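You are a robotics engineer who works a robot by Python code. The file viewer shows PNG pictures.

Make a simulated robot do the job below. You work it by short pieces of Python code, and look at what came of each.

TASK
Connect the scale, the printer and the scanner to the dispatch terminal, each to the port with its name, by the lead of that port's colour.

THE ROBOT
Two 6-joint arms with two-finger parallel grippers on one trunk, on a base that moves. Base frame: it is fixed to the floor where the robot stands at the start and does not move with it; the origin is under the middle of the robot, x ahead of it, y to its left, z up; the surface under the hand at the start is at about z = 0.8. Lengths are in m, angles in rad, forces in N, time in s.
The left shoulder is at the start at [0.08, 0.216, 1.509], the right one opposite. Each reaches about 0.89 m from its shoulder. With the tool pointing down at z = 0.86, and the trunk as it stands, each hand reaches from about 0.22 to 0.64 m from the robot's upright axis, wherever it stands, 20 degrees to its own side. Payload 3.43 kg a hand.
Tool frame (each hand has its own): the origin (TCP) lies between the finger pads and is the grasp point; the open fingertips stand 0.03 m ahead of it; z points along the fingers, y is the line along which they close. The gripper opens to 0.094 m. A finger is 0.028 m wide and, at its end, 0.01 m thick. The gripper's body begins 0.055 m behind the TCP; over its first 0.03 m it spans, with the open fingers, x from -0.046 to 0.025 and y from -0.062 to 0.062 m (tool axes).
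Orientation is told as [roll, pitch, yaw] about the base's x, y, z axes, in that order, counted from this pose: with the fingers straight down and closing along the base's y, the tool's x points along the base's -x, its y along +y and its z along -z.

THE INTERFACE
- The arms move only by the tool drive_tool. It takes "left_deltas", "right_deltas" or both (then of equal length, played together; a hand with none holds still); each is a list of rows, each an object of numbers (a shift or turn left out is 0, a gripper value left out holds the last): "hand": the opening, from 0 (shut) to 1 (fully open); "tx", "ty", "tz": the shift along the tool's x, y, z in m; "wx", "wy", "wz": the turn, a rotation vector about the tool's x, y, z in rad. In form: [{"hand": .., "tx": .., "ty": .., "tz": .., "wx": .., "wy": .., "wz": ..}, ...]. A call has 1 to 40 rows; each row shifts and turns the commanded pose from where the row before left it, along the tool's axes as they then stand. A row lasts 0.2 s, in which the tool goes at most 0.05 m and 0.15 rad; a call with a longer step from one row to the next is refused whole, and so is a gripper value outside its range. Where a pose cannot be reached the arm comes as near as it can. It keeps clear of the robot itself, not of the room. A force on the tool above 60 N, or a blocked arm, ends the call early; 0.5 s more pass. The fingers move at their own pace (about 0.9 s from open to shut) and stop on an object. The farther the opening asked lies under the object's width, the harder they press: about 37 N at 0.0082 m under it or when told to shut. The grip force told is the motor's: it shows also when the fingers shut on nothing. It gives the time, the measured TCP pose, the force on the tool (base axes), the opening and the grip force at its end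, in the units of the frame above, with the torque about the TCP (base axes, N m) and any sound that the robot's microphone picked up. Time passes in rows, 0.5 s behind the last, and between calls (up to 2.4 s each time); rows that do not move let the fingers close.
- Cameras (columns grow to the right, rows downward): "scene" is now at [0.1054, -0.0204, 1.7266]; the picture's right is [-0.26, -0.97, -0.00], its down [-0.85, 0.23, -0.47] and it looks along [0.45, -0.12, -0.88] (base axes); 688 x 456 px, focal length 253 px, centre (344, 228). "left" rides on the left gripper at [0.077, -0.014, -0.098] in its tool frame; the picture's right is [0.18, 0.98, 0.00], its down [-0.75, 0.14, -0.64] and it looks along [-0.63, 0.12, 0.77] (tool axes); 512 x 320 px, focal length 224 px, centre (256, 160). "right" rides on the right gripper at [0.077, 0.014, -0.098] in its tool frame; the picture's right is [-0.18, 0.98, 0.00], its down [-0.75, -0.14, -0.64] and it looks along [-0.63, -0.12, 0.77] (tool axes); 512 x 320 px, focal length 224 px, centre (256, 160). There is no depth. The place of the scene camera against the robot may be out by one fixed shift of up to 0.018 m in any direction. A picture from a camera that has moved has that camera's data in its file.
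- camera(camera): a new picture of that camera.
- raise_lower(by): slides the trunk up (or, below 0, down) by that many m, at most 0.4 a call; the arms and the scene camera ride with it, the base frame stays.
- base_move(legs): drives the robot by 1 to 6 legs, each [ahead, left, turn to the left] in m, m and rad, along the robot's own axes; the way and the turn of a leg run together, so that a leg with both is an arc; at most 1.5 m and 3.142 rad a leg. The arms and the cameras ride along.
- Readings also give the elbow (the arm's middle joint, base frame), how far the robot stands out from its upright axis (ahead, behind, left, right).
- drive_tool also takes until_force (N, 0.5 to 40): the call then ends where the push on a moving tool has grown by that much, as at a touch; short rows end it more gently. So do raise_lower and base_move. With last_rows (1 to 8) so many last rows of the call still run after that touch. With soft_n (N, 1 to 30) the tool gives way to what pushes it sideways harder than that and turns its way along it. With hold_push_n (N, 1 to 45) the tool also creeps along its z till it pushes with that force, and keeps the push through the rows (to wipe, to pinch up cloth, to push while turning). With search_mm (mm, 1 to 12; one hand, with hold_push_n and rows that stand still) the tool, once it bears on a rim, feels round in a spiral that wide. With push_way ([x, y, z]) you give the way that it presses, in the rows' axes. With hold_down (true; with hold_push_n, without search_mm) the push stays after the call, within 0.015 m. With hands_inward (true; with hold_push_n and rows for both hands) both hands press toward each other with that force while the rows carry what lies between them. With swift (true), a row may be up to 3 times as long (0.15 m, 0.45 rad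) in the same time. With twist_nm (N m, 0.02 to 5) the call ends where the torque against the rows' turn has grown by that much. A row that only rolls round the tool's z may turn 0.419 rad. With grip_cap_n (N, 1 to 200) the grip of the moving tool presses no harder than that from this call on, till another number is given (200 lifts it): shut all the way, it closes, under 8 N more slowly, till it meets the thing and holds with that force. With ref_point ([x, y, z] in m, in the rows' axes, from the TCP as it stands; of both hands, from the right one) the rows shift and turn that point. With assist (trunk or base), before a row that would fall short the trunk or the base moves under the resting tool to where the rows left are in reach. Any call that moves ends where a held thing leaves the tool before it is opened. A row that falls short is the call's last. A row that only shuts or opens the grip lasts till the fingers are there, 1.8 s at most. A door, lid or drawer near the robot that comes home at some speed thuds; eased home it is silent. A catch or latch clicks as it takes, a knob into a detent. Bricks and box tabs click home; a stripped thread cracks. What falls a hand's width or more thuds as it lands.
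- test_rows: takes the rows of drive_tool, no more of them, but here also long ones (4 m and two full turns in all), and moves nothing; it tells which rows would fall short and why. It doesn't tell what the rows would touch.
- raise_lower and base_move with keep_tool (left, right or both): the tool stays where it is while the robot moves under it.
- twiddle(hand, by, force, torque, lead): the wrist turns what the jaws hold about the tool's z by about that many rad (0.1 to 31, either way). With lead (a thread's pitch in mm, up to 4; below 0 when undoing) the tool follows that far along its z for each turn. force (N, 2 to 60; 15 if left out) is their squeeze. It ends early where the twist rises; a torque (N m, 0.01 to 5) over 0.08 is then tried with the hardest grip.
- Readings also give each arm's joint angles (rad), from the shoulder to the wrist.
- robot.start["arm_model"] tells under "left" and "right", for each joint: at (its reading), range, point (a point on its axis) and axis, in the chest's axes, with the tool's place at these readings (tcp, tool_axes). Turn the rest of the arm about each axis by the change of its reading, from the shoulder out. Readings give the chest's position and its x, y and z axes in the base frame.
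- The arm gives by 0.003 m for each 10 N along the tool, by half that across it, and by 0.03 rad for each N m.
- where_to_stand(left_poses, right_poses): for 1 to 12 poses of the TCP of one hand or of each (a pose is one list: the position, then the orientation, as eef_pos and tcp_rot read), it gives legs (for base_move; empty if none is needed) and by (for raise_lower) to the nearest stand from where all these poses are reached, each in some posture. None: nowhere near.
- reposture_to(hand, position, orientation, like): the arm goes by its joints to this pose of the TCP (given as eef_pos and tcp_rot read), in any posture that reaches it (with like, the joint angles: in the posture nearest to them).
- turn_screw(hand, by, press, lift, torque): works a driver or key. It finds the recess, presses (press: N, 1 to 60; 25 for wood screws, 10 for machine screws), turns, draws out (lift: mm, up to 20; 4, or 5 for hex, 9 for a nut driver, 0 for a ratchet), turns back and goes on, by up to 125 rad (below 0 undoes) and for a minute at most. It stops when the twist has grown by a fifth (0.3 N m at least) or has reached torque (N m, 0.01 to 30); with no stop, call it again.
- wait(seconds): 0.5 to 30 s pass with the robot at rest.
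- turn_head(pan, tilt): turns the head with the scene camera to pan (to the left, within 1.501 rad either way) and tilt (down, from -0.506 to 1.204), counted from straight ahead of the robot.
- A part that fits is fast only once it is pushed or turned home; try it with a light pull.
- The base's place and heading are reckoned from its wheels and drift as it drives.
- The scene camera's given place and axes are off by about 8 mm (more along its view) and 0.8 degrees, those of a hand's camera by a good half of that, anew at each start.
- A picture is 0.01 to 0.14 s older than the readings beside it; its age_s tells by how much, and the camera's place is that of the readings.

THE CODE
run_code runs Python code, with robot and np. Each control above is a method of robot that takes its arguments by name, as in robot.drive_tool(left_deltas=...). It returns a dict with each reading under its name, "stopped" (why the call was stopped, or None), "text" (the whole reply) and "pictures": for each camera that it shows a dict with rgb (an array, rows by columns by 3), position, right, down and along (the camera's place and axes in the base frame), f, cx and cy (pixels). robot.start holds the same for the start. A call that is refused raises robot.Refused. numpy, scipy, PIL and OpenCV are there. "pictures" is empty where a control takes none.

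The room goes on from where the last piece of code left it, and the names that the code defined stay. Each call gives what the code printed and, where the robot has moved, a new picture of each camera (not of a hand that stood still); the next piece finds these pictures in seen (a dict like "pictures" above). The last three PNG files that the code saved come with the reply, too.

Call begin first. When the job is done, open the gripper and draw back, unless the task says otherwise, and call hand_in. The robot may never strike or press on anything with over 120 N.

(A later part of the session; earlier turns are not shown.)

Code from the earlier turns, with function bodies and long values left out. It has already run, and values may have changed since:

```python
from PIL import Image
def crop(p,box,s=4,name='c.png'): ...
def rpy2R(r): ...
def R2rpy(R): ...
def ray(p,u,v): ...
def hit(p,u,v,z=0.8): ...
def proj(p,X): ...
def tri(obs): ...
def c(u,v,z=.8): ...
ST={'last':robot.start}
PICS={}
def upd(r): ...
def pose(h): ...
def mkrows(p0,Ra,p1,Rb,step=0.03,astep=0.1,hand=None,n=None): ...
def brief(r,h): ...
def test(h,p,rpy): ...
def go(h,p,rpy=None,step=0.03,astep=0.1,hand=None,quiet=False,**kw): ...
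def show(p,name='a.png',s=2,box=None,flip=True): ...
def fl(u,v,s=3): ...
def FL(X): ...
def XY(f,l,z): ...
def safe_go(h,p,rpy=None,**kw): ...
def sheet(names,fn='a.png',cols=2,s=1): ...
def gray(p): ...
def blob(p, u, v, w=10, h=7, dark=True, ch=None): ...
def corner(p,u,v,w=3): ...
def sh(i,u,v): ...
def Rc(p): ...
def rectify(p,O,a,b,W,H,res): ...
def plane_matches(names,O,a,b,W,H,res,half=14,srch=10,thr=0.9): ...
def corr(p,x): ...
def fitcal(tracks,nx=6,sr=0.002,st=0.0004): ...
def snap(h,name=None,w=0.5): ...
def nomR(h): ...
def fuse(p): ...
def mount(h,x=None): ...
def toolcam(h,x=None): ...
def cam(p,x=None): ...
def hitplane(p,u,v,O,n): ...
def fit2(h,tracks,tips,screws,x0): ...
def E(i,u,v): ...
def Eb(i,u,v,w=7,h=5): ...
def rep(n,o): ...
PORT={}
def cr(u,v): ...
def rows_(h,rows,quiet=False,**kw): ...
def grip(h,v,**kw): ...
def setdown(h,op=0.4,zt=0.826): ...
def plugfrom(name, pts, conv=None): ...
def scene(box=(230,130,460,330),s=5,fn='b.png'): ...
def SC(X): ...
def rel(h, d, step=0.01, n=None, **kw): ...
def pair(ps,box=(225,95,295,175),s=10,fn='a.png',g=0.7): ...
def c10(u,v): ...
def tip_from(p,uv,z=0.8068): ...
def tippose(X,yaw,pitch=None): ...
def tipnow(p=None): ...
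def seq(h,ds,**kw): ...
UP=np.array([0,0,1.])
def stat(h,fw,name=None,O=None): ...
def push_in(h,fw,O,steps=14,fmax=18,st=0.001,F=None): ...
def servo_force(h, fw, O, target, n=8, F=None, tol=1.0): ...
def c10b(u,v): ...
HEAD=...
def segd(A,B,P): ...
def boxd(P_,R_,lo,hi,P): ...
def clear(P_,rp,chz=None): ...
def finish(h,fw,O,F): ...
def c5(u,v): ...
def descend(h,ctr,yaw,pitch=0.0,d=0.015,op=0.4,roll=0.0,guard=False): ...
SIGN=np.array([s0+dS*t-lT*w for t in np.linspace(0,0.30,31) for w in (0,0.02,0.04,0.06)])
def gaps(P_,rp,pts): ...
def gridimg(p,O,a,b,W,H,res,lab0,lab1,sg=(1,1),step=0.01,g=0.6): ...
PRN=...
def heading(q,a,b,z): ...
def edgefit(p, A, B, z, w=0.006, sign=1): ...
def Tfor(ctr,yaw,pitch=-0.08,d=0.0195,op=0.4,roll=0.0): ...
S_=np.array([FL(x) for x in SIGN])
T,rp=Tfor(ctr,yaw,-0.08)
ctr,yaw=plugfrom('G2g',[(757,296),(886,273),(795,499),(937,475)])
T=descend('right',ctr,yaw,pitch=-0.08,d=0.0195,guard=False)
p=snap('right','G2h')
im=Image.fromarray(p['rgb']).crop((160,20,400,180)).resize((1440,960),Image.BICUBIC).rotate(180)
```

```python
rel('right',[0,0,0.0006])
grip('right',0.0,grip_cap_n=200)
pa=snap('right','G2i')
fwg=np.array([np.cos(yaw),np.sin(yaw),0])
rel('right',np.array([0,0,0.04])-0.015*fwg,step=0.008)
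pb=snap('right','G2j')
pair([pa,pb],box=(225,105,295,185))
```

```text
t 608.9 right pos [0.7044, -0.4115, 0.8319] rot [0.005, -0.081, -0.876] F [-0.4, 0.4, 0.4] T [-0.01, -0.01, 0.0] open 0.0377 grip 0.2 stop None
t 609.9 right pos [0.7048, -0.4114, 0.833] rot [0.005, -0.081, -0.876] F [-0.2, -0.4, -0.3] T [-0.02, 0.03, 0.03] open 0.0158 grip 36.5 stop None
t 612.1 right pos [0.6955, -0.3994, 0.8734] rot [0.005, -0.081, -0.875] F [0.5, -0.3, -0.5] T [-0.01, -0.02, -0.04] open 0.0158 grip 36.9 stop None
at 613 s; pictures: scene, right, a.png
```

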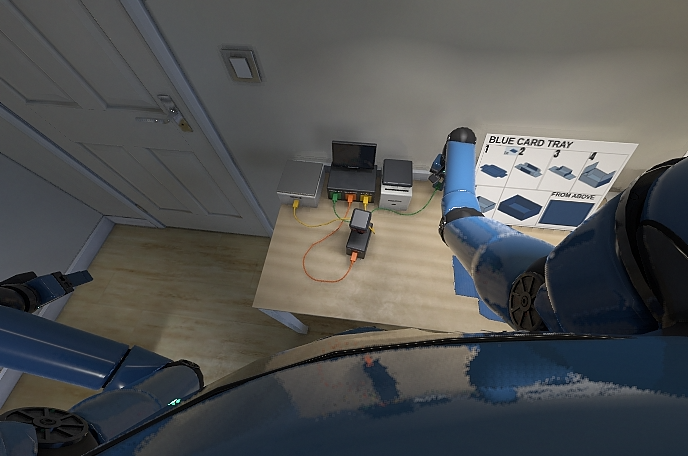

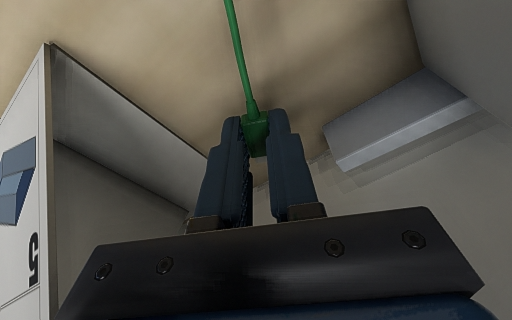

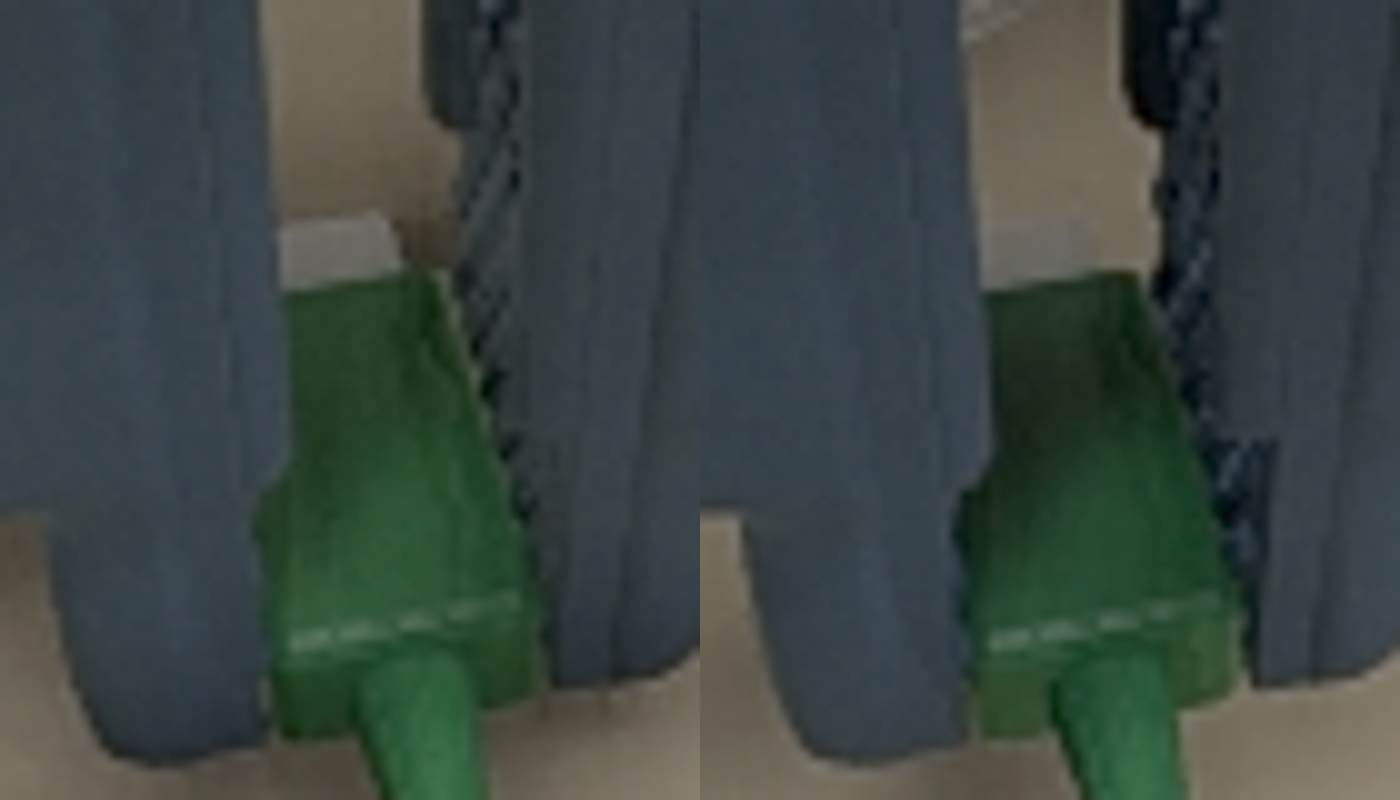

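```python
TIP=tip_from(PICS['G2i'],c10b(300,223));PITCH=-0.081
yp=-0.398;fw=np.array([np.cos(yp),np.sin(yp),0]);lw=np.cross(UP,fw)
O=PORT['printer']+0.0015*fw-0.0025*UP
way=[(XY(0.70,-0.10,0.885),[0,-0.081,-0.70]),(XY(0.62,-0.06,0.885),[0,-0.081,-0.5]),(XY(0.60,0.0,0.885),[0,-0.081,yp]),tippose(O-0.04*fw+0.005*UP,yp),tippose(O-0.008*fw-0.0045*UP,yp),tippose(O+0.01*fw,yp)]
for P_,rp in way:
    print(FL(P_),gaps(P_,rp,SIGN),gaps(P_,rp,PRN),clear(P_,rp),test('right',P_,rp))
```

```text
tip in tool [-0.0265 -0.0001  0.0306] rpy [ 0.0044 -0.0815 -0.8763]
[ 0.7   -0.1    0.885] [0.139 0.057 0.061 0.076 0.052] [0.092 0.06  0.084 0.101 0.06 ] D 0.550 elbow [ 0.3208 -0.1804  1.0606] forearm gap 0.178 camera gap 0.169 body gap 0.197 every row is in reach
[ 0.62  -0.06   0.885] [0.214 0.131 0.135 0.153 0.116] [0.14  0.069 0.07  0.112 0.066] D 0.482 elbow [ 0.2519 -0.1359  1.0397] forearm gap 0.160 camera gap 0.155 body gap 0.139 every row is in reach
[0.6   0.    0.885] [0.263 0.185 0.196 0.205 0.175] [0.16  0.088 0.076 0.122 0.084] D 0.467 elbow [ 0.2358 -0.1226  1.0376] forearm gap 0.116 camera gap 0.101 body gap 0.084 every row is in reach
[0.6361 0.0528 0.8721] [0.281 0.211 0.229 0.228 0.212] [0.123 0.051 0.04  0.091 0.048] D 0.508 elbow [ 0.2769 -0.1263  1.0432] forearm gap 0.071 camera gap 0.046 body gap 0.033 every row is in reach
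[0.6681 0.0524 0.8626] [0.264 0.201 0.221 0.216 0.207] [0.091 0.023 0.02  0.064 0.017] D 0.539 elbow [ 0.3062 -0.1332  1.0503] forearm gap 0.070 camera gap 0.046 body gap 0.053 every row is in reach
[0.6861 0.0522 0.8671] [0.259 0.199 0.22  0.212 0.207] [0.081 0.019 0.007 0.062 0.   ] D 0.550 elbow [ 0.3232 -0.1376  1.0558] forearm gap 0.074 camera gap 0.046 body gap 0.069 every row is in reach
at 613 s; pictures: scene
```

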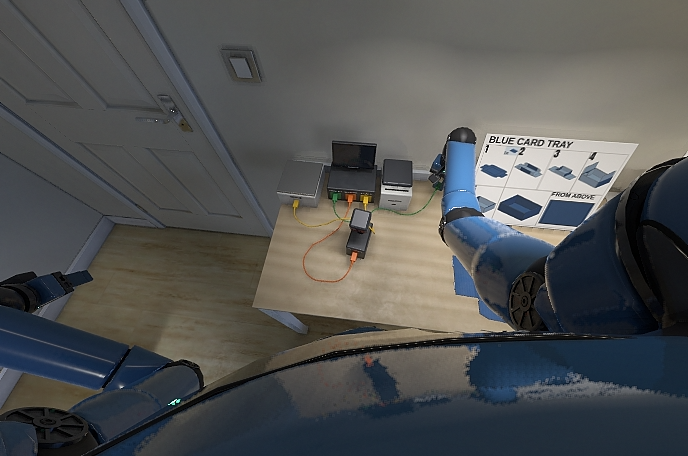

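```python
for P_,rp in way[:4]:
    r=safe_go('right',P_,rp,step=0.012)
    if r is None or r['stopped']: break
p=snap('right','P0');show(p,'a.png',2)
scene(box=(250,120,470,310))
```

```text
t 614.7 right pos [0.6108, -0.3557, 0.884] rot [-0.001, -0.079, -0.7] F [0.1, 0.8, -0.2] T [0.0, -0.01, -0.01] open 0.0158 grip 36.4 stop None
t 616.7 right pos [0.5521, -0.2876, 0.8856] rot [0.0, -0.086, -0.496] F [-0.7, 0.3, -0.8] T [0.0, -0.01, -0.01] open 0.0158 grip 37.0 stop None
t 618.4 right pos [0.5561, -0.2267, 0.8826] rot [-0.002, -0.077, -0.406] F [0.2, 0.0, 0.6] T [0.02, -0.03, -0.02] open 0.0158 grip 37.2 stop None
t 620.0 right pos [0.6085, -0.1901, 0.8737] rot [0.007, -0.084, -0.398] F [0.0, -0.4, -0.3] T [0.01, 0.01, -0.03] open 0.0158 grip 36.6 stop None
at 620 s; pictures: scene, right, a.png, b.png
```

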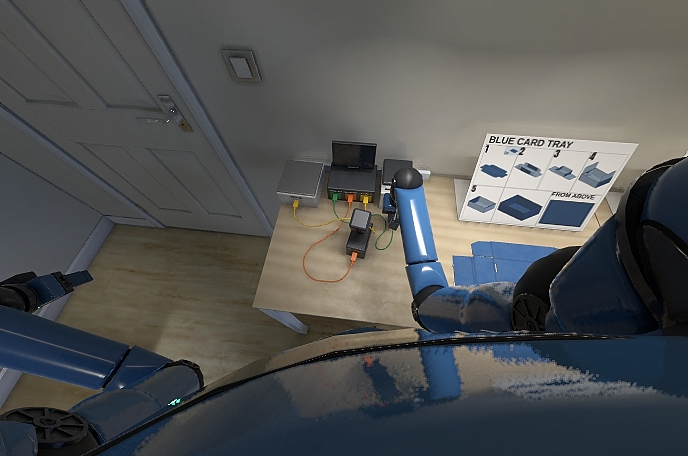

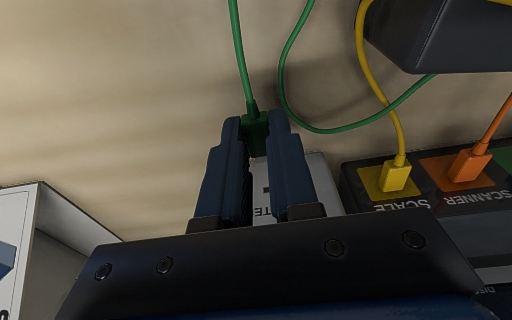

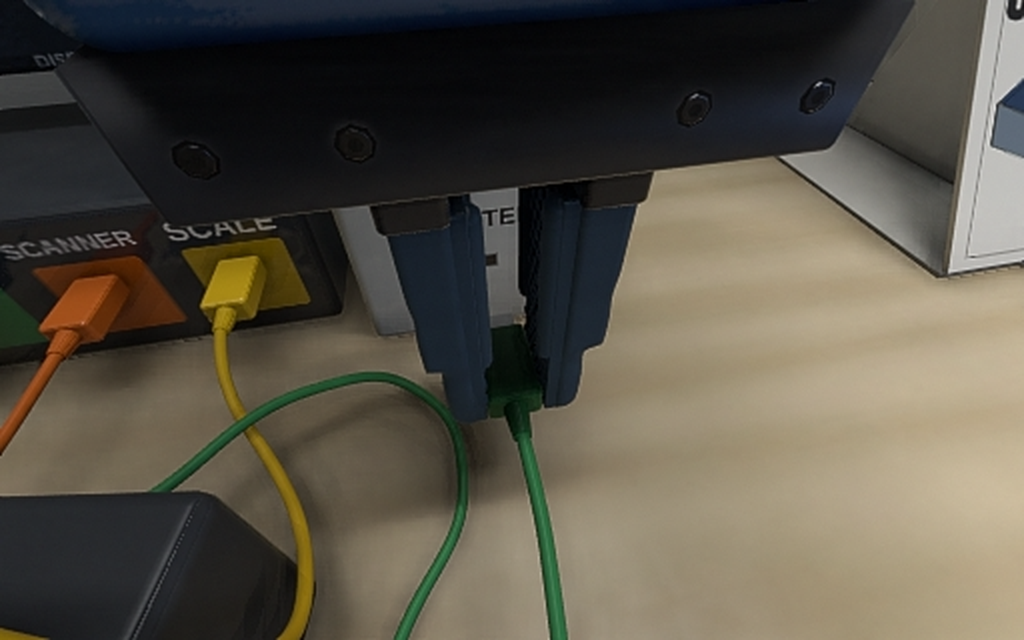

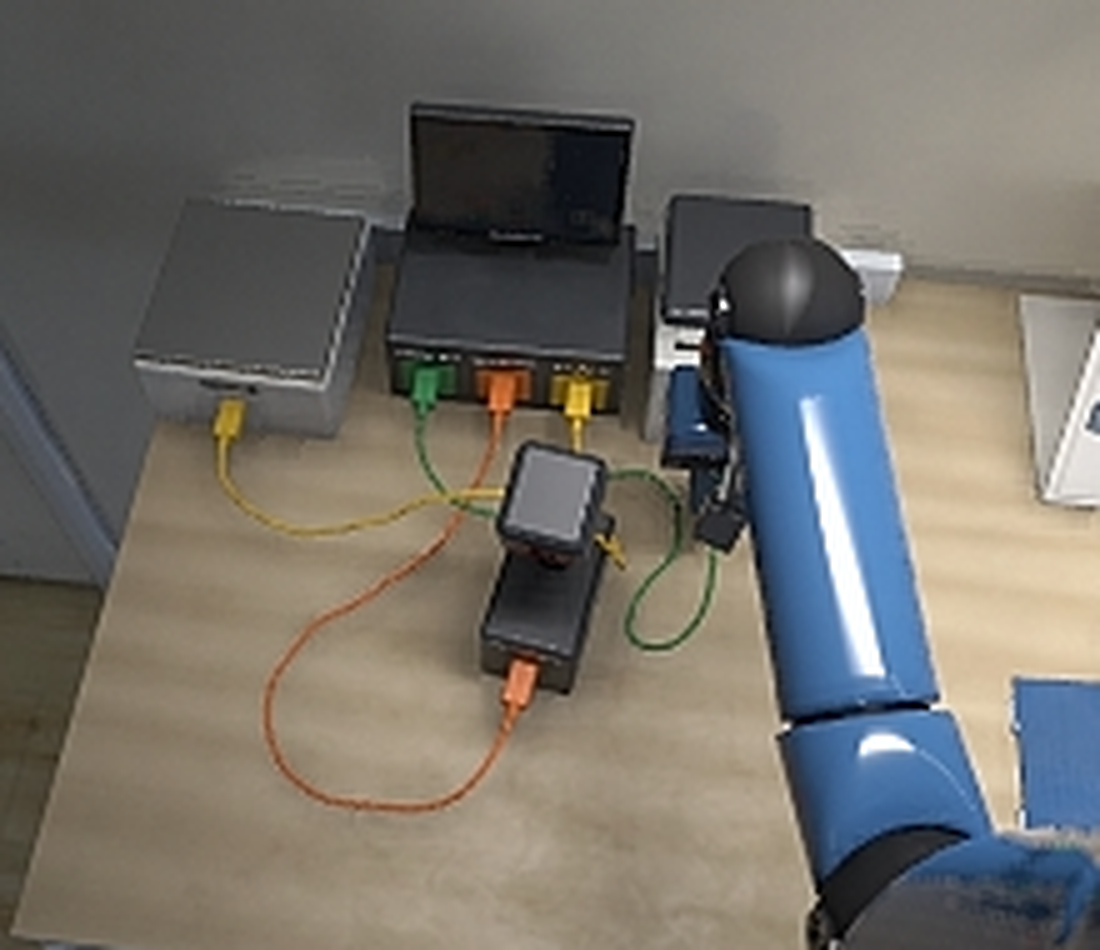

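```python
P_,rp=tippose(O-0.008*fw-0.0045*UP,yp)
r=safe_go('right',P_,rp,step=0.004,until_force=2.5)
p1,F=stat('right',fw,'P1',O)
r=rel('right',fw*0.013,step=0.001,until_force=2)
p2,F=stat('right',fw,'P2',O)
pair([pb,p1,p2],box=(245,150,280,190),s=15,g=0.45,fn='b.png')
pair([pb,p2],box=(245,150,280,190),s=20,g=0.45)
```

```text
t 622.7 right pos [0.6393, -0.2019, 0.8619] rot [-0.004, -0.081, -0.395] F [-0.3, -0.7, -0.5] T [0.0, -0.05, 0.01] open 0.0158 grip 36.8 stop None
tip (in,left,up) mm [-7.8  0.6 -5.2] F (fw,left,up) [ 0.1 -0.2  0.4] T [0.0, -0.02, 0.0] | other [0.19, 0.11, 0.07]
t 626.0 right pos [0.6472, -0.2056, 0.8623] rot [-0.004, -0.081, -0.395] F [-1.2, 1.1, -0.2] T [0.01, 0.03, 0.01] open 0.0158 grip 37.3 stop stopped in row 11 (right hand): the force on the tool changed by as much as was asked; the commanded pose now lies on the row's line, as far along as the tool got
tip (in,left,up) mm [ 1.2 -0.1 -4.7] F (fw,left,up) [-0.3 -0.3 -0. ] T [-0.02, 0.03, -0.01] | other [0.06, 0.03, -0.18]
at 627 s; pictures: scene, right, b.png, a.png
```

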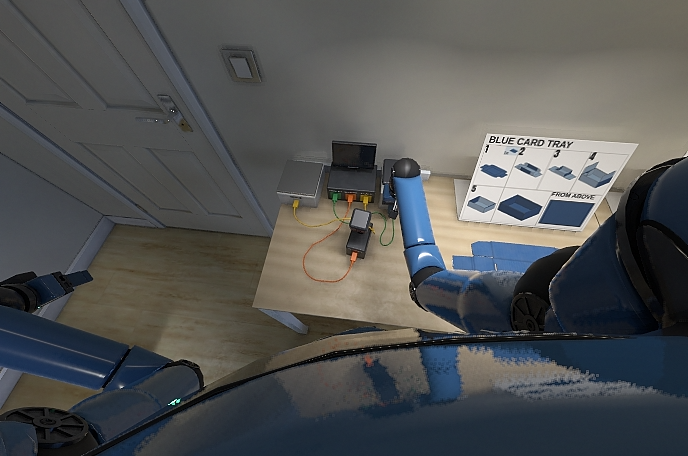

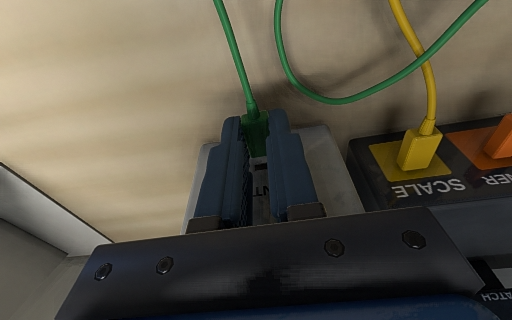

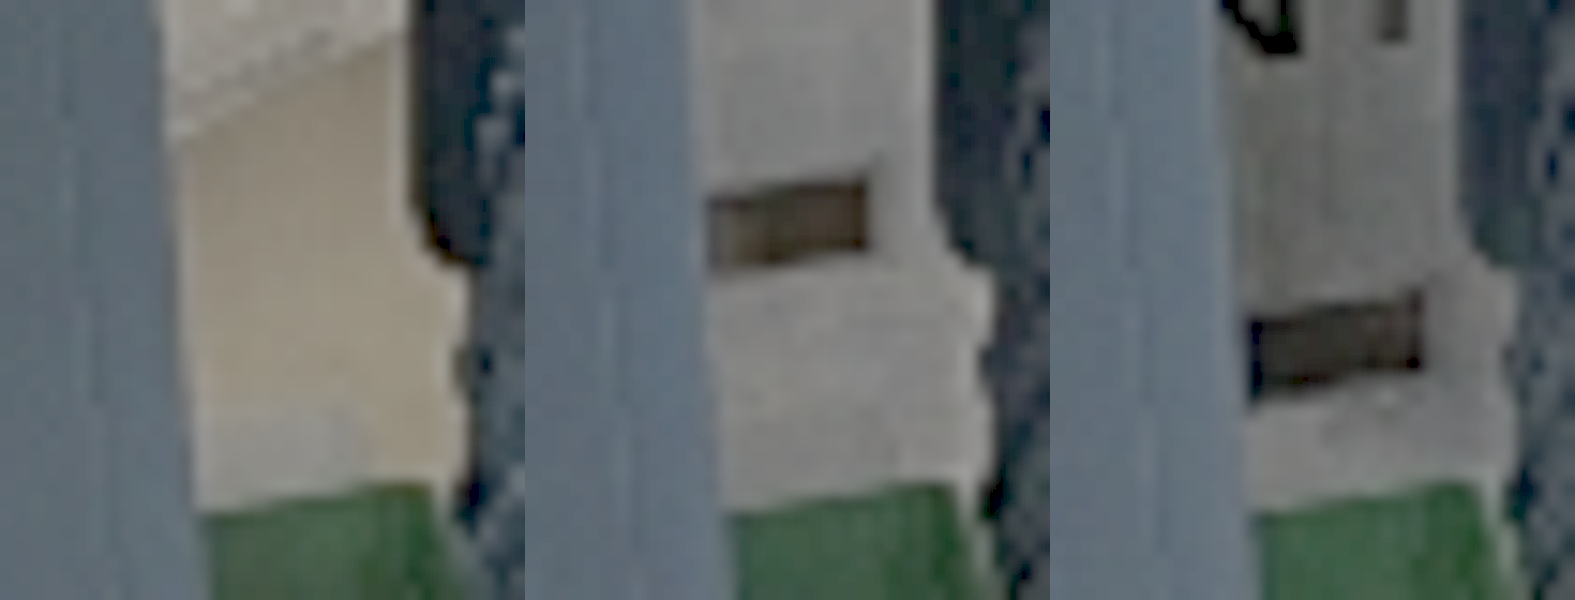

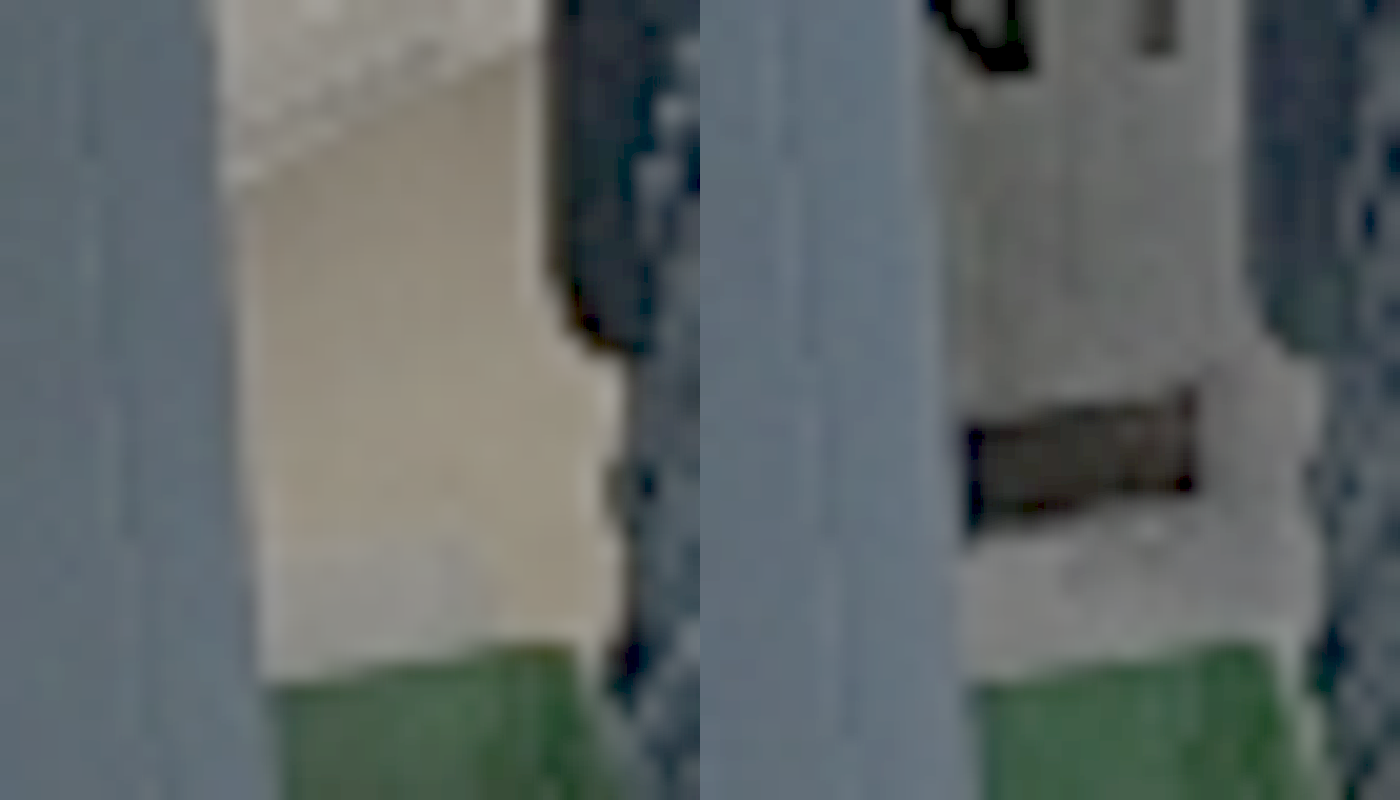

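```python
seq('right',[-0.0013*fw,0.003*UP-0.0004*lw,0.0029*UP])
p3,F=stat('right',fw,'P3',O)
p4,F=push_in('right',fw,O,steps=6,fmax=6,F=F)
pair([p3,p4],box=(245,150,280,190),s=20,g=0.45)
```

```text
t 627.5 right pos [0.6446, -0.2062, 0.8685] rot [-0.004, -0.081, -0.395] F [0.9, 0.8, 0.1] T [0.02, 0.0, 0.01] open 0.0158 grip 37.2 stop None
tip (in,left,up) mm [-1.5 -0.4  1.8] F (fw,left,up) [-0.3  0.1 -0.1] T [0.01, -0.01, -0.02] | other [0.27, -0.29, 0.16]
tip (in,left,up) mm [-0.7 -1.   2. ] F (fw,left,up) [ 0.2  0.  -0.1] T [-0.04, 0.0, 0.01] | other [0.22, -0.23, -0.13]
tip (in,left,up) mm [-0.1 -0.8  0.6] F (fw,left,up) [-1.2 -0.4 -2.1] T [0.02, 0.1, -0.04] | other [-0.21, -0.05, -0.35]
tip (in,left,up) mm [ 1.1 -0.6  1.3] F (fw,left,up) [-1.4 -0.5 -0.4] T [-0.02, 0.03, 0.06] | other [0.13, 0.09, 0.17]
tip (in,left,up) mm [ 2.2 -0.3  0.7] F (fw,left,up) [-2.6  0.9 -1.5] T [0.06, 0.12, 0.01] | other [-0.1, -0.06, -0.06]
tip (in,left,up) mm [ 2.9 -0.6  0.9] F (fw,left,up) [-3.2  0.1 -1.1] T [0.11, 0.11, 0.0] | other [0.0, 0.26, 0.24]
tip (in,left,up) mm [ 3.4 -0.8  0.9] F (fw,left,up) [-4.6  0.8  0.4] T [0.07, 0.09, 0.03] | other [0.06, 0.23, 0.08]
at 634 s; pictures: scene, right, a.png
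```

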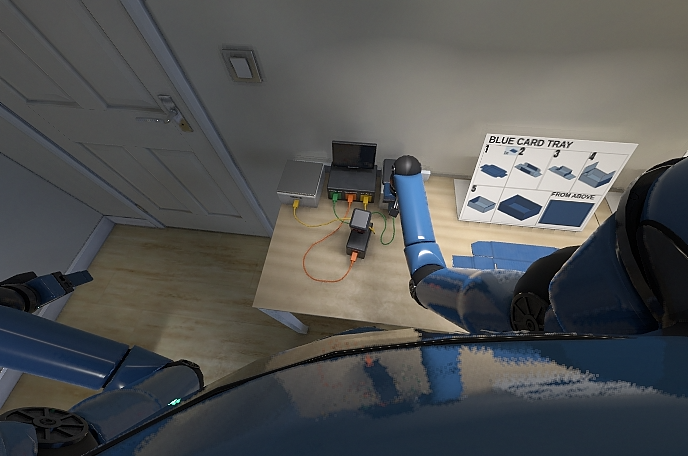

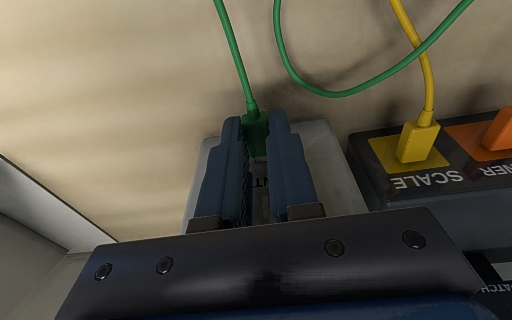

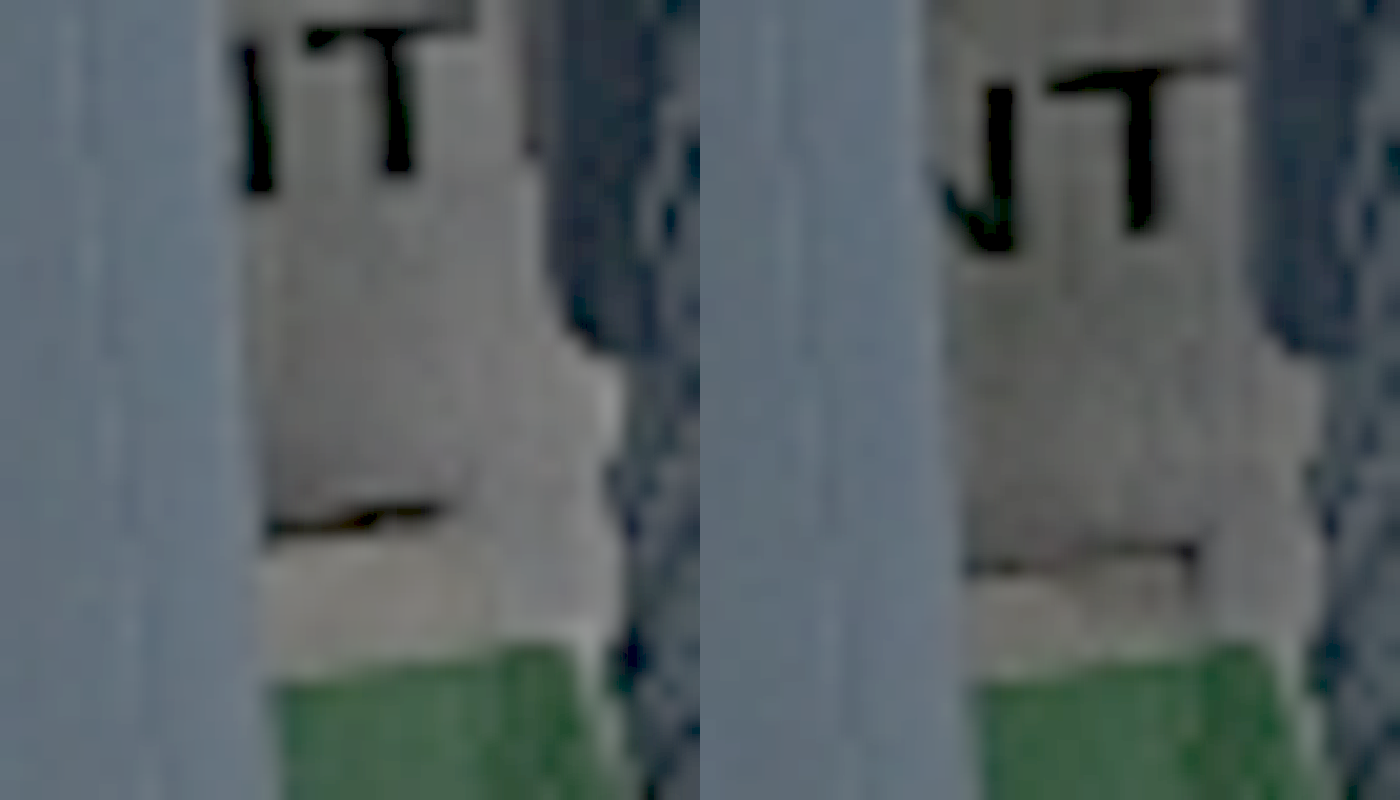

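```python
p5,F=push_in('right',fw,O,steps=11,fmax=16,F=F)
pair([p4,p5],box=(200,100,360,220),s=5,g=0.6)
```

```text
tip (in,left,up) mm [ 3.4 -0.7  0.9] F (fw,left,up) [-5.3 -0.2  1. ] T [0.04, 0.12, -0.02] | other [0.23, 0.01, 0.12]
tip (in,left,up) mm [3.5 0.2 0.5] F (fw,left,up) [-5.7 -0.4 -0.3] T [0.05, 0.2, -0.01] | other [-0.09, -0.14, 0.08]
tip (in,left,up) mm [ 4.2 -0.7  0.4] F (fw,left,up) [-8.1 -0.2 -1. ] T [0.12, 0.21, 0.01] | other [0.36, -0.25, -0.15]
tip (in,left,up) mm [ 5.2 -0.5  0.3] F (fw,left,up) [-9.5  0.6  1.5] T [0.11, 0.22, 0.0] | other [0.28, -0.23, 0.13]
tip (in,left,up) mm [ 4.9 -0.4  0.5] F (fw,left,up) [-11.5  -1.    0.2] T [0.07, 0.32, -0.02] | other [0.34, -0.43, 0.09]
tip (in,left,up) mm [5.  0.1 0.7] F (fw,left,up) [-12.3   0.3  -0. ] T [0.12, 0.26, 0.0] | other [0.14, -0.07, -0.19]
heard snap
tip (in,left,up) mm [ 8.9 -0.2  1.5] F (fw,left,up) [-8.8  0.1  0.4] T [0.13, 0.17, 0.02] | other [0.23, 0.08, 0.2]
tip (in,left,up) mm [ 9.1 -1.1  0.5] F (fw,left,up) [-10.    0.9   1.4] T [0.13, 0.21, 0.0] | other [0.15, 0.31, 0.08]
tip (in,left,up) mm [10.2 -1.   0.8] F (fw,left,up) [-11.   -1.1  -0.3] T [0.09, 0.29, -0.03] | other [0.43, -0.29, -0.08]
tip (in,left,up) mm [10.2 -1.1  0.7] F (fw,left,up) [-13.4   0.2   1.8] T [0.16, 0.28, -0.03] | other [0.08, 0.34, -0.1]
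tip (in,left,up) mm [ 9.5 -0.8 -0. ] F (fw,left,up) [-15.3   0.1   1.6] T [0.12, 0.28, -0.06] | other [0.14, -0.16, 0.13]
at 644 s; pictures: scene, right, a.png
```

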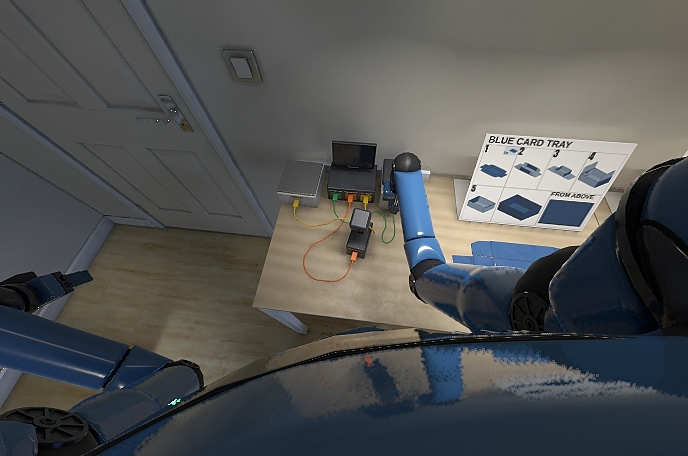

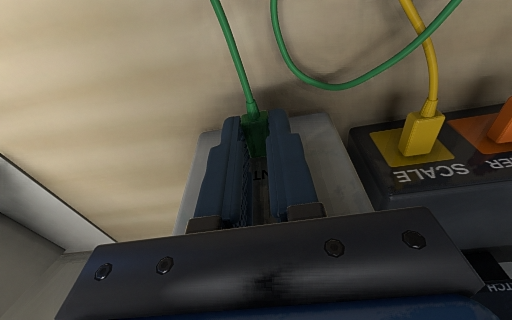

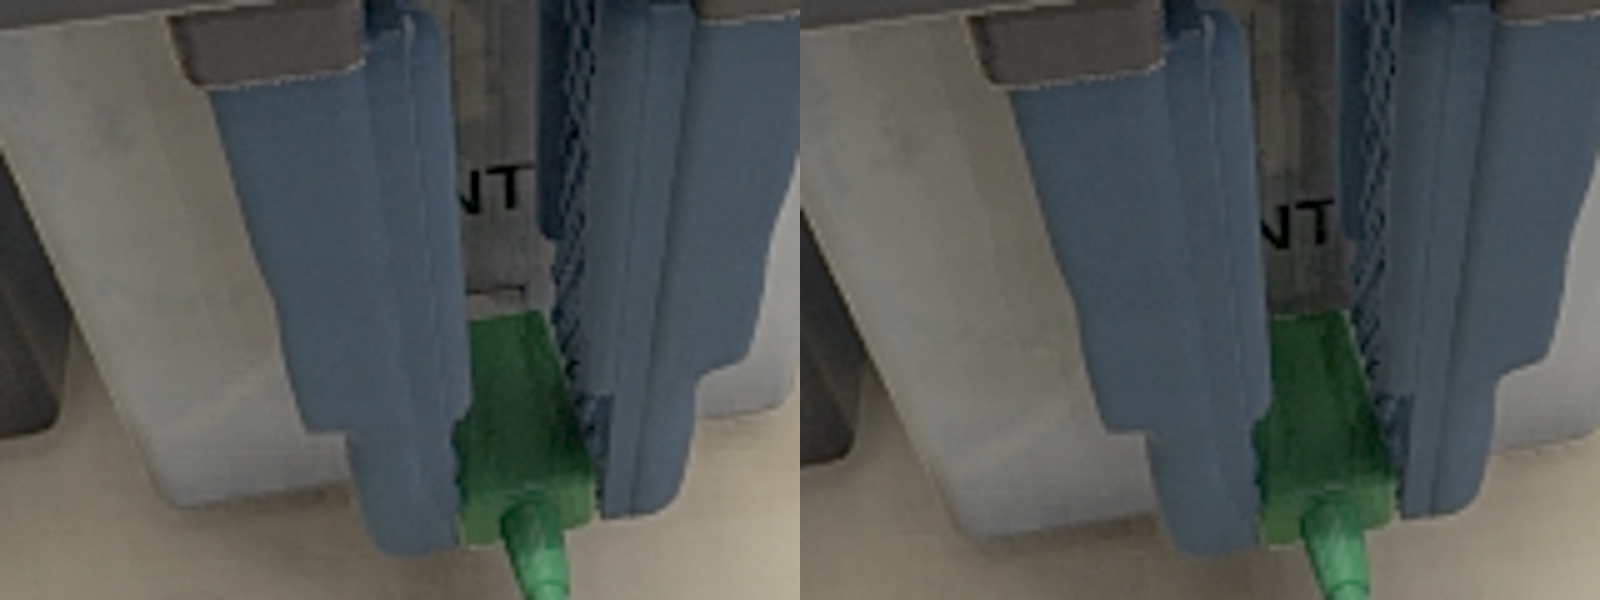

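```python
finish('right',fw,O,F)
rel('right',-0.02*fw+0.045*UP,step=0.01,until_force=3)
p=snap('right','P6');show(p,'a.png',2)
```

```text
-- light pull
tip (in,left,up) mm [ 9.9 -1.  -0. ] F (fw,left,up) [-10.3  -0.7  -0.6] T [0.1, 0.26, -0.1] | other [0.51, -0.3, -0.06]
tip (in,left,up) mm [ 9.9 -1.  -0.3] F (fw,left,up) [-7.  -0.7 -1.4] T [0.03, 0.22, -0.08] | other [-0.06, 0.06, -0.03]
tip (in,left,up) mm [ 9.7 -0.9  0.5] F (fw,left,up) [-3.5 -0.3  0.3] T [-0.02, 0.09, -0.03] | other [0.02, -0.06, 0.25]
tip (in,left,up) mm [ 9.9 -0.6  0.9] F (fw,left,up) [ 1.7 -1.7 -2.1] T [-0.06, 0.0, -0.05] | other [0.02, 0.23, 0.26]
tip (in,left,up) mm [ 9.8 -0.7  0.8] F (fw,left,up) [ 1.8 -0.4 -1.9] T [-0.04, -0.04, -0.02] | other [-0.13, 0.23, -0.05]
tip (in,left,up) mm [ 9.6 -1.6  0.4] F (fw,left,up) [ 2.5 -0.2 -1.3] T [-0.03, -0.05, 0.0] | other [-0.03, 0.28, -0.35]
-- press
tip (in,left,up) mm [ 9.8 -1.3  0.4] F (fw,left,up) [-1.9 -0.2 -1.8] T [0.04, 0.1, -0.02] | other [0.14, 0.03, 0.04]
tip (in,left,up) mm [ 9.8 -1.4  0.4] F (fw,left,up) [-5.2 -1.   1.1] T [0.02, 0.09, -0.05] | other [-0.06, -0.05, 0.02]
tip (in,left,up) mm [ 9.5 -1.  -0.3] F (fw,left,up) [-7.3  0.5  1.1] T [0.04, 0.13, -0.02] | other [0.16, -0.24, 0.23]
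tip (in,left,up) mm [ 9.5 -1.  -0.2] F (fw,left,up) [-9.2  0.8  1.2] T [0.06, 0.14, -0.06] | other [0.05, -0.14, -0.13]
tip (in,left,up) mm [ 9.5 -0.6 -0.3] F (fw,left,up) [-12.2   0.5   1. ] T [0.11, 0.27, -0.04] | other [0.1, 0.14, 0.09]
-- ease
tip (in,left,up) mm [10.1 -1.4  0.2] F (fw,left,up) [-9.4  0.5  0.6] T [0.08, 0.17, -0.05] | other [-0.39, -0.04, -0.12]
tip (in,left,up) mm [ 9.6 -0.7  0.9] F (fw,left,up) [-4.8 -0.4  0.1] T [0.03, 0.12, -0.05] | other [-0.12, 0.02, -0.18]
tip (in,left,up) mm [10.  -1.2  0.3] F (fw,left,up) [-3.3 -0.8 -0.1] T [0.02, 0.08, -0.01] | other [0.02, 0.58, 0.02]
t 658.4 right pos [0.6579, -0.2107, 0.8674] rot [-0.005, -0.076, -0.396] F [0.2, -0.3, 0.4] T [-0.01, 0.01, 0.0] open 0.0329 grip 0.1 stop None
t 659.4 right pos [0.6523, -0.2097, 0.8809] rot [-0.005, -0.076, -0.396] F [0.7, -0.2, 0.9] T [0.0, -0.04, -0.04] open 0.0329 grip 0.0 stop None
t 661.9 right pos [0.6337, -0.2002, 0.9259] rot [-0.005, -0.076, -0.396] F [-0.1, -0.4, -0.6] T [-0.01, -0.01, 0.0] open 0.0329 grip 0.0 stop None
at 662 s; pictures: scene, right, a.png
```

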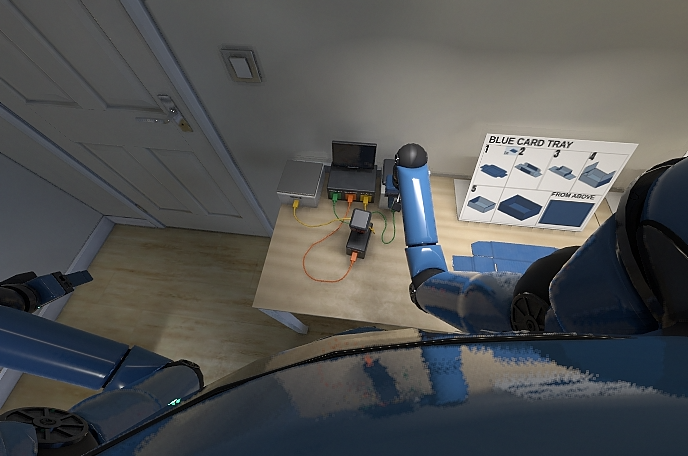

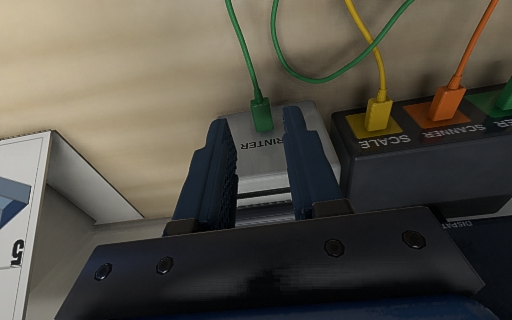

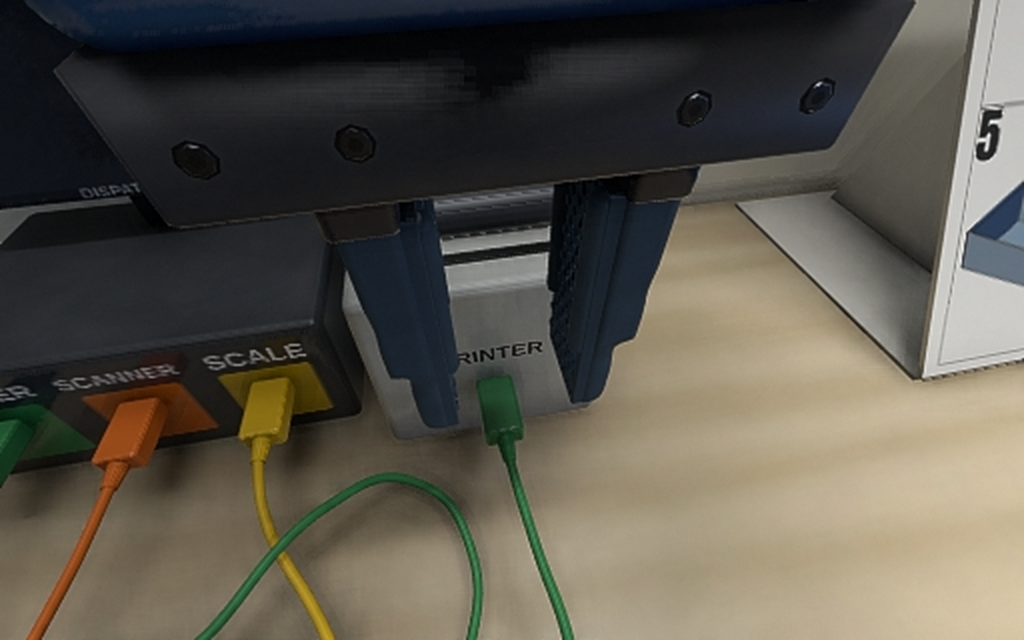

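```python
P_=XY(0.56,-0.05,0.94);rp=[0,-0.15,-0.40]
print(gaps(P_,rp,SIGN),gaps(P_,rp,HEAD),clear(P_,rp))
r=safe_go('right',P_,rp,step=0.015,hand=0.8)
upd(robot.raise_lower(by=0.06))
P_=XY(0.50,-0.06,1.0);rp=[0,-0.35,0.15]
print(gaps(P_,rp,SIGN),gaps(P_,rp,HEAD),clear(P_,rp))
r=safe_go('right',P_,rp,step=0.015)
p=snap('right','END');show(p,'a.png',3)
scene(box=(250,120,470,310))
```

```text
[0.287 0.205 0.205 0.231 0.178] [0.155 0.14  0.163 0.158 0.151] D 0.390 elbow [ 0.1968 -0.1099  1.0376] forearm gap 0.191 camera gap 0.164 body gap 0.136
t 664.7 right pos [0.4986, -0.2576, 0.9396] rot [-0.001, -0.152, -0.394] F [0.7, 0.8, -0.3] T [-0.01, -0.01, 0.02] open 0.0747 grip 0.0 stop None
[0.346 0.272 0.284 0.307 0.238] [0.241 0.183 0.189 0.222 0.165] D 0.344 elbow [ 0.1314 -0.052   1.1112] forearm gap 0.277 camera gap 0.246 body gap 0.173
NOT MOVED right hand would fall short: row 4, 5 (row 4: the arm would meet the robot's body; short by 0.01 m and 0.087 rad; no clear posture reaches the last pose from here; it does with the base 0.0 m ahead and 0.1 to the left; it does with the tool turned by [-0.192, 0.157, -0.07] rad about the base axes; with assist the robot looks for a place from which the rows are in reach)
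at 667 s; pictures: scene, right, left, a.png, b.png
```

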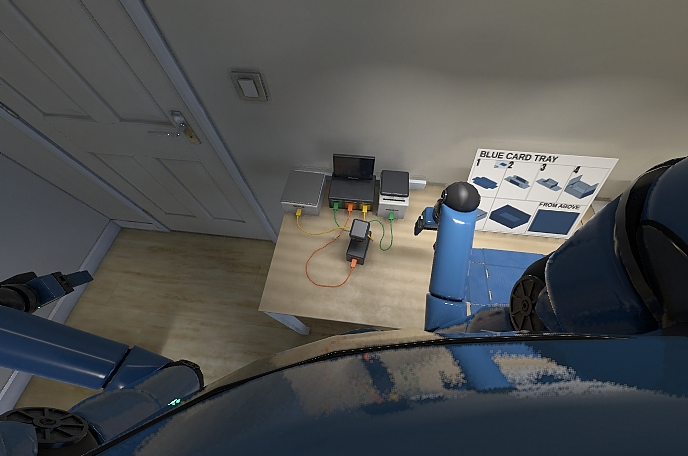

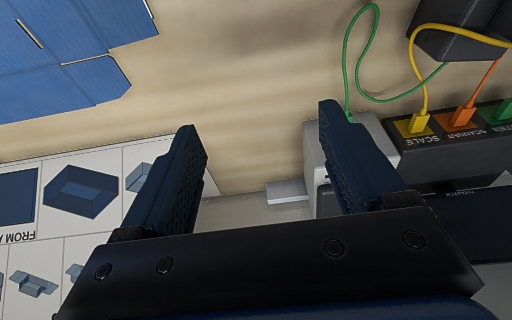

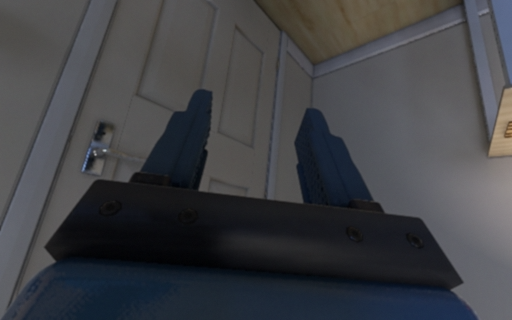

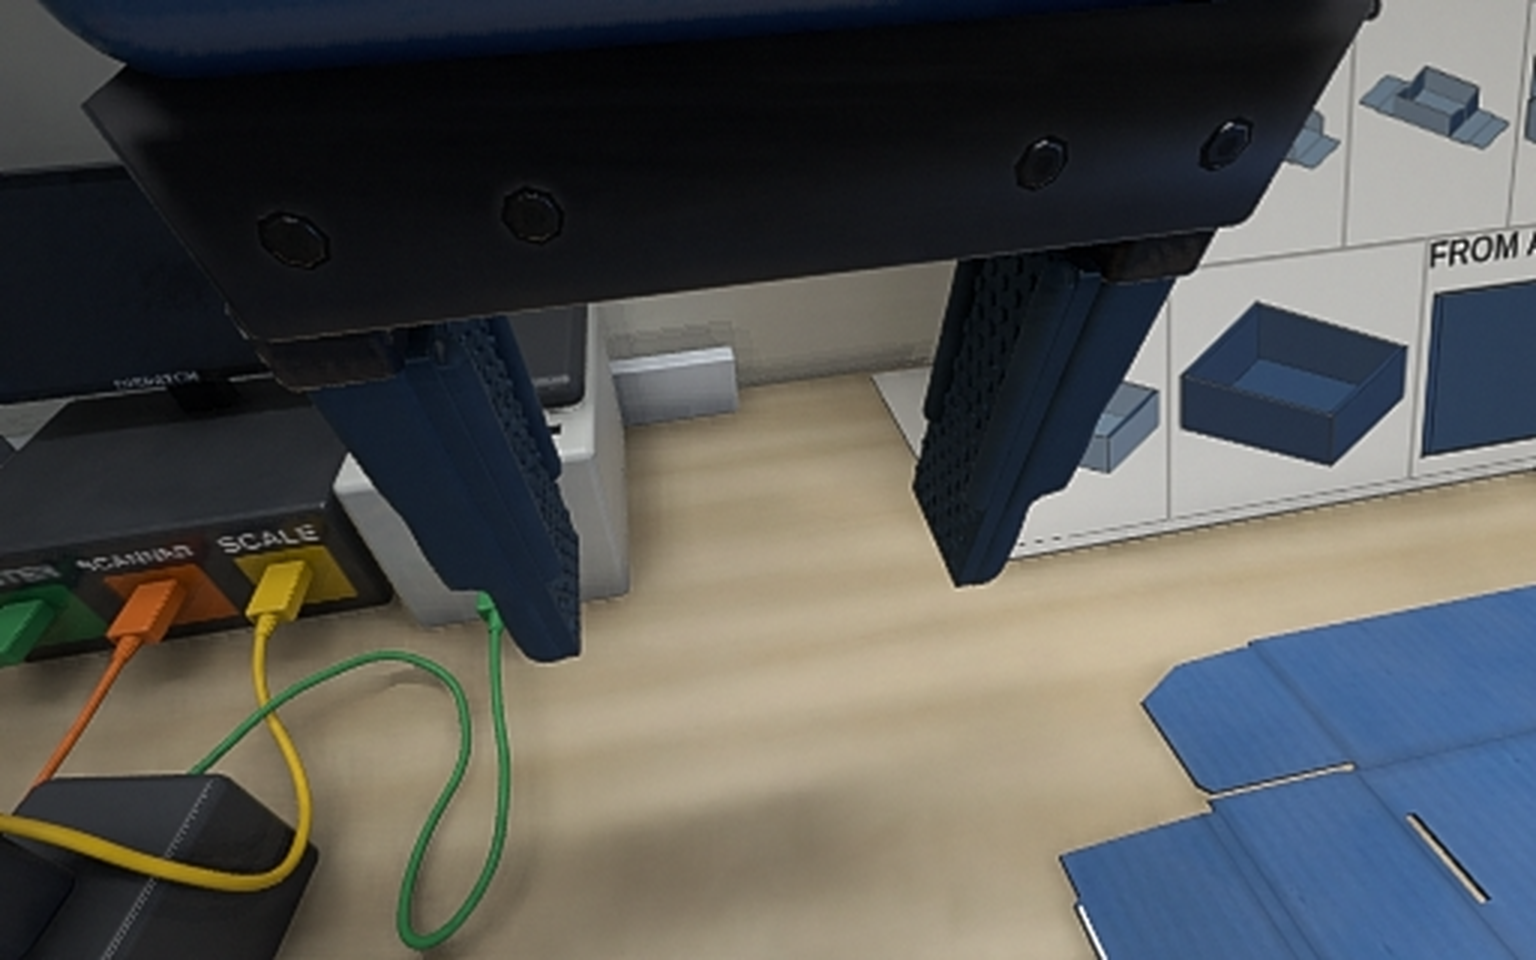

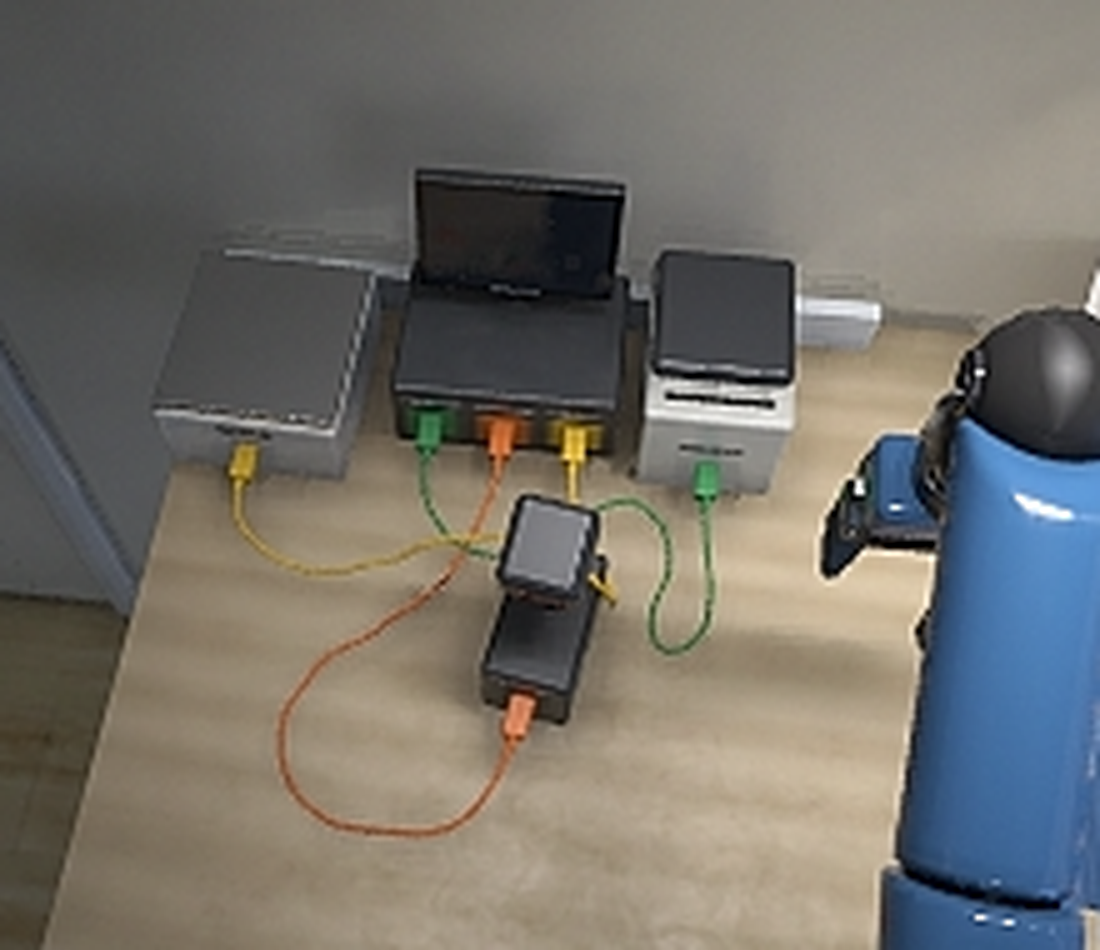

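```python
grip('right',1.0)
pe0=snap('right','END0')
upd(robot.raise_lower(by=0.06))
upd(robot.wait(seconds=5))
print(pose('right')[0],pose('left')[0],ST['last']['right_mean force'],ST['last']['left_mean force'])
Image.fromarray(pe0['rgb']).crop((330,60,512,170)).resize((1456,880),Image.BICUBIC).rotate(180).save('a.png')
scene(box=(260,140,450,300))
```

```text
t 667.5 right pos [0.4993, -0.2579, 0.9989] rot [-0.003, -0.15, -0.394] F [0.4, 0.1, -0.2] T [0.0, 0.01, 0.03] open 0.0937 grip 0.1 stop None
[ 0.5005 -0.2567  1.0464] [0.5515 0.6529 1.1661] [-0.02, -0.02, -0.01] [-0.03, -0.02, -0.07]
at 674 s; pictures: scene, right, left, a.png, b.png
```

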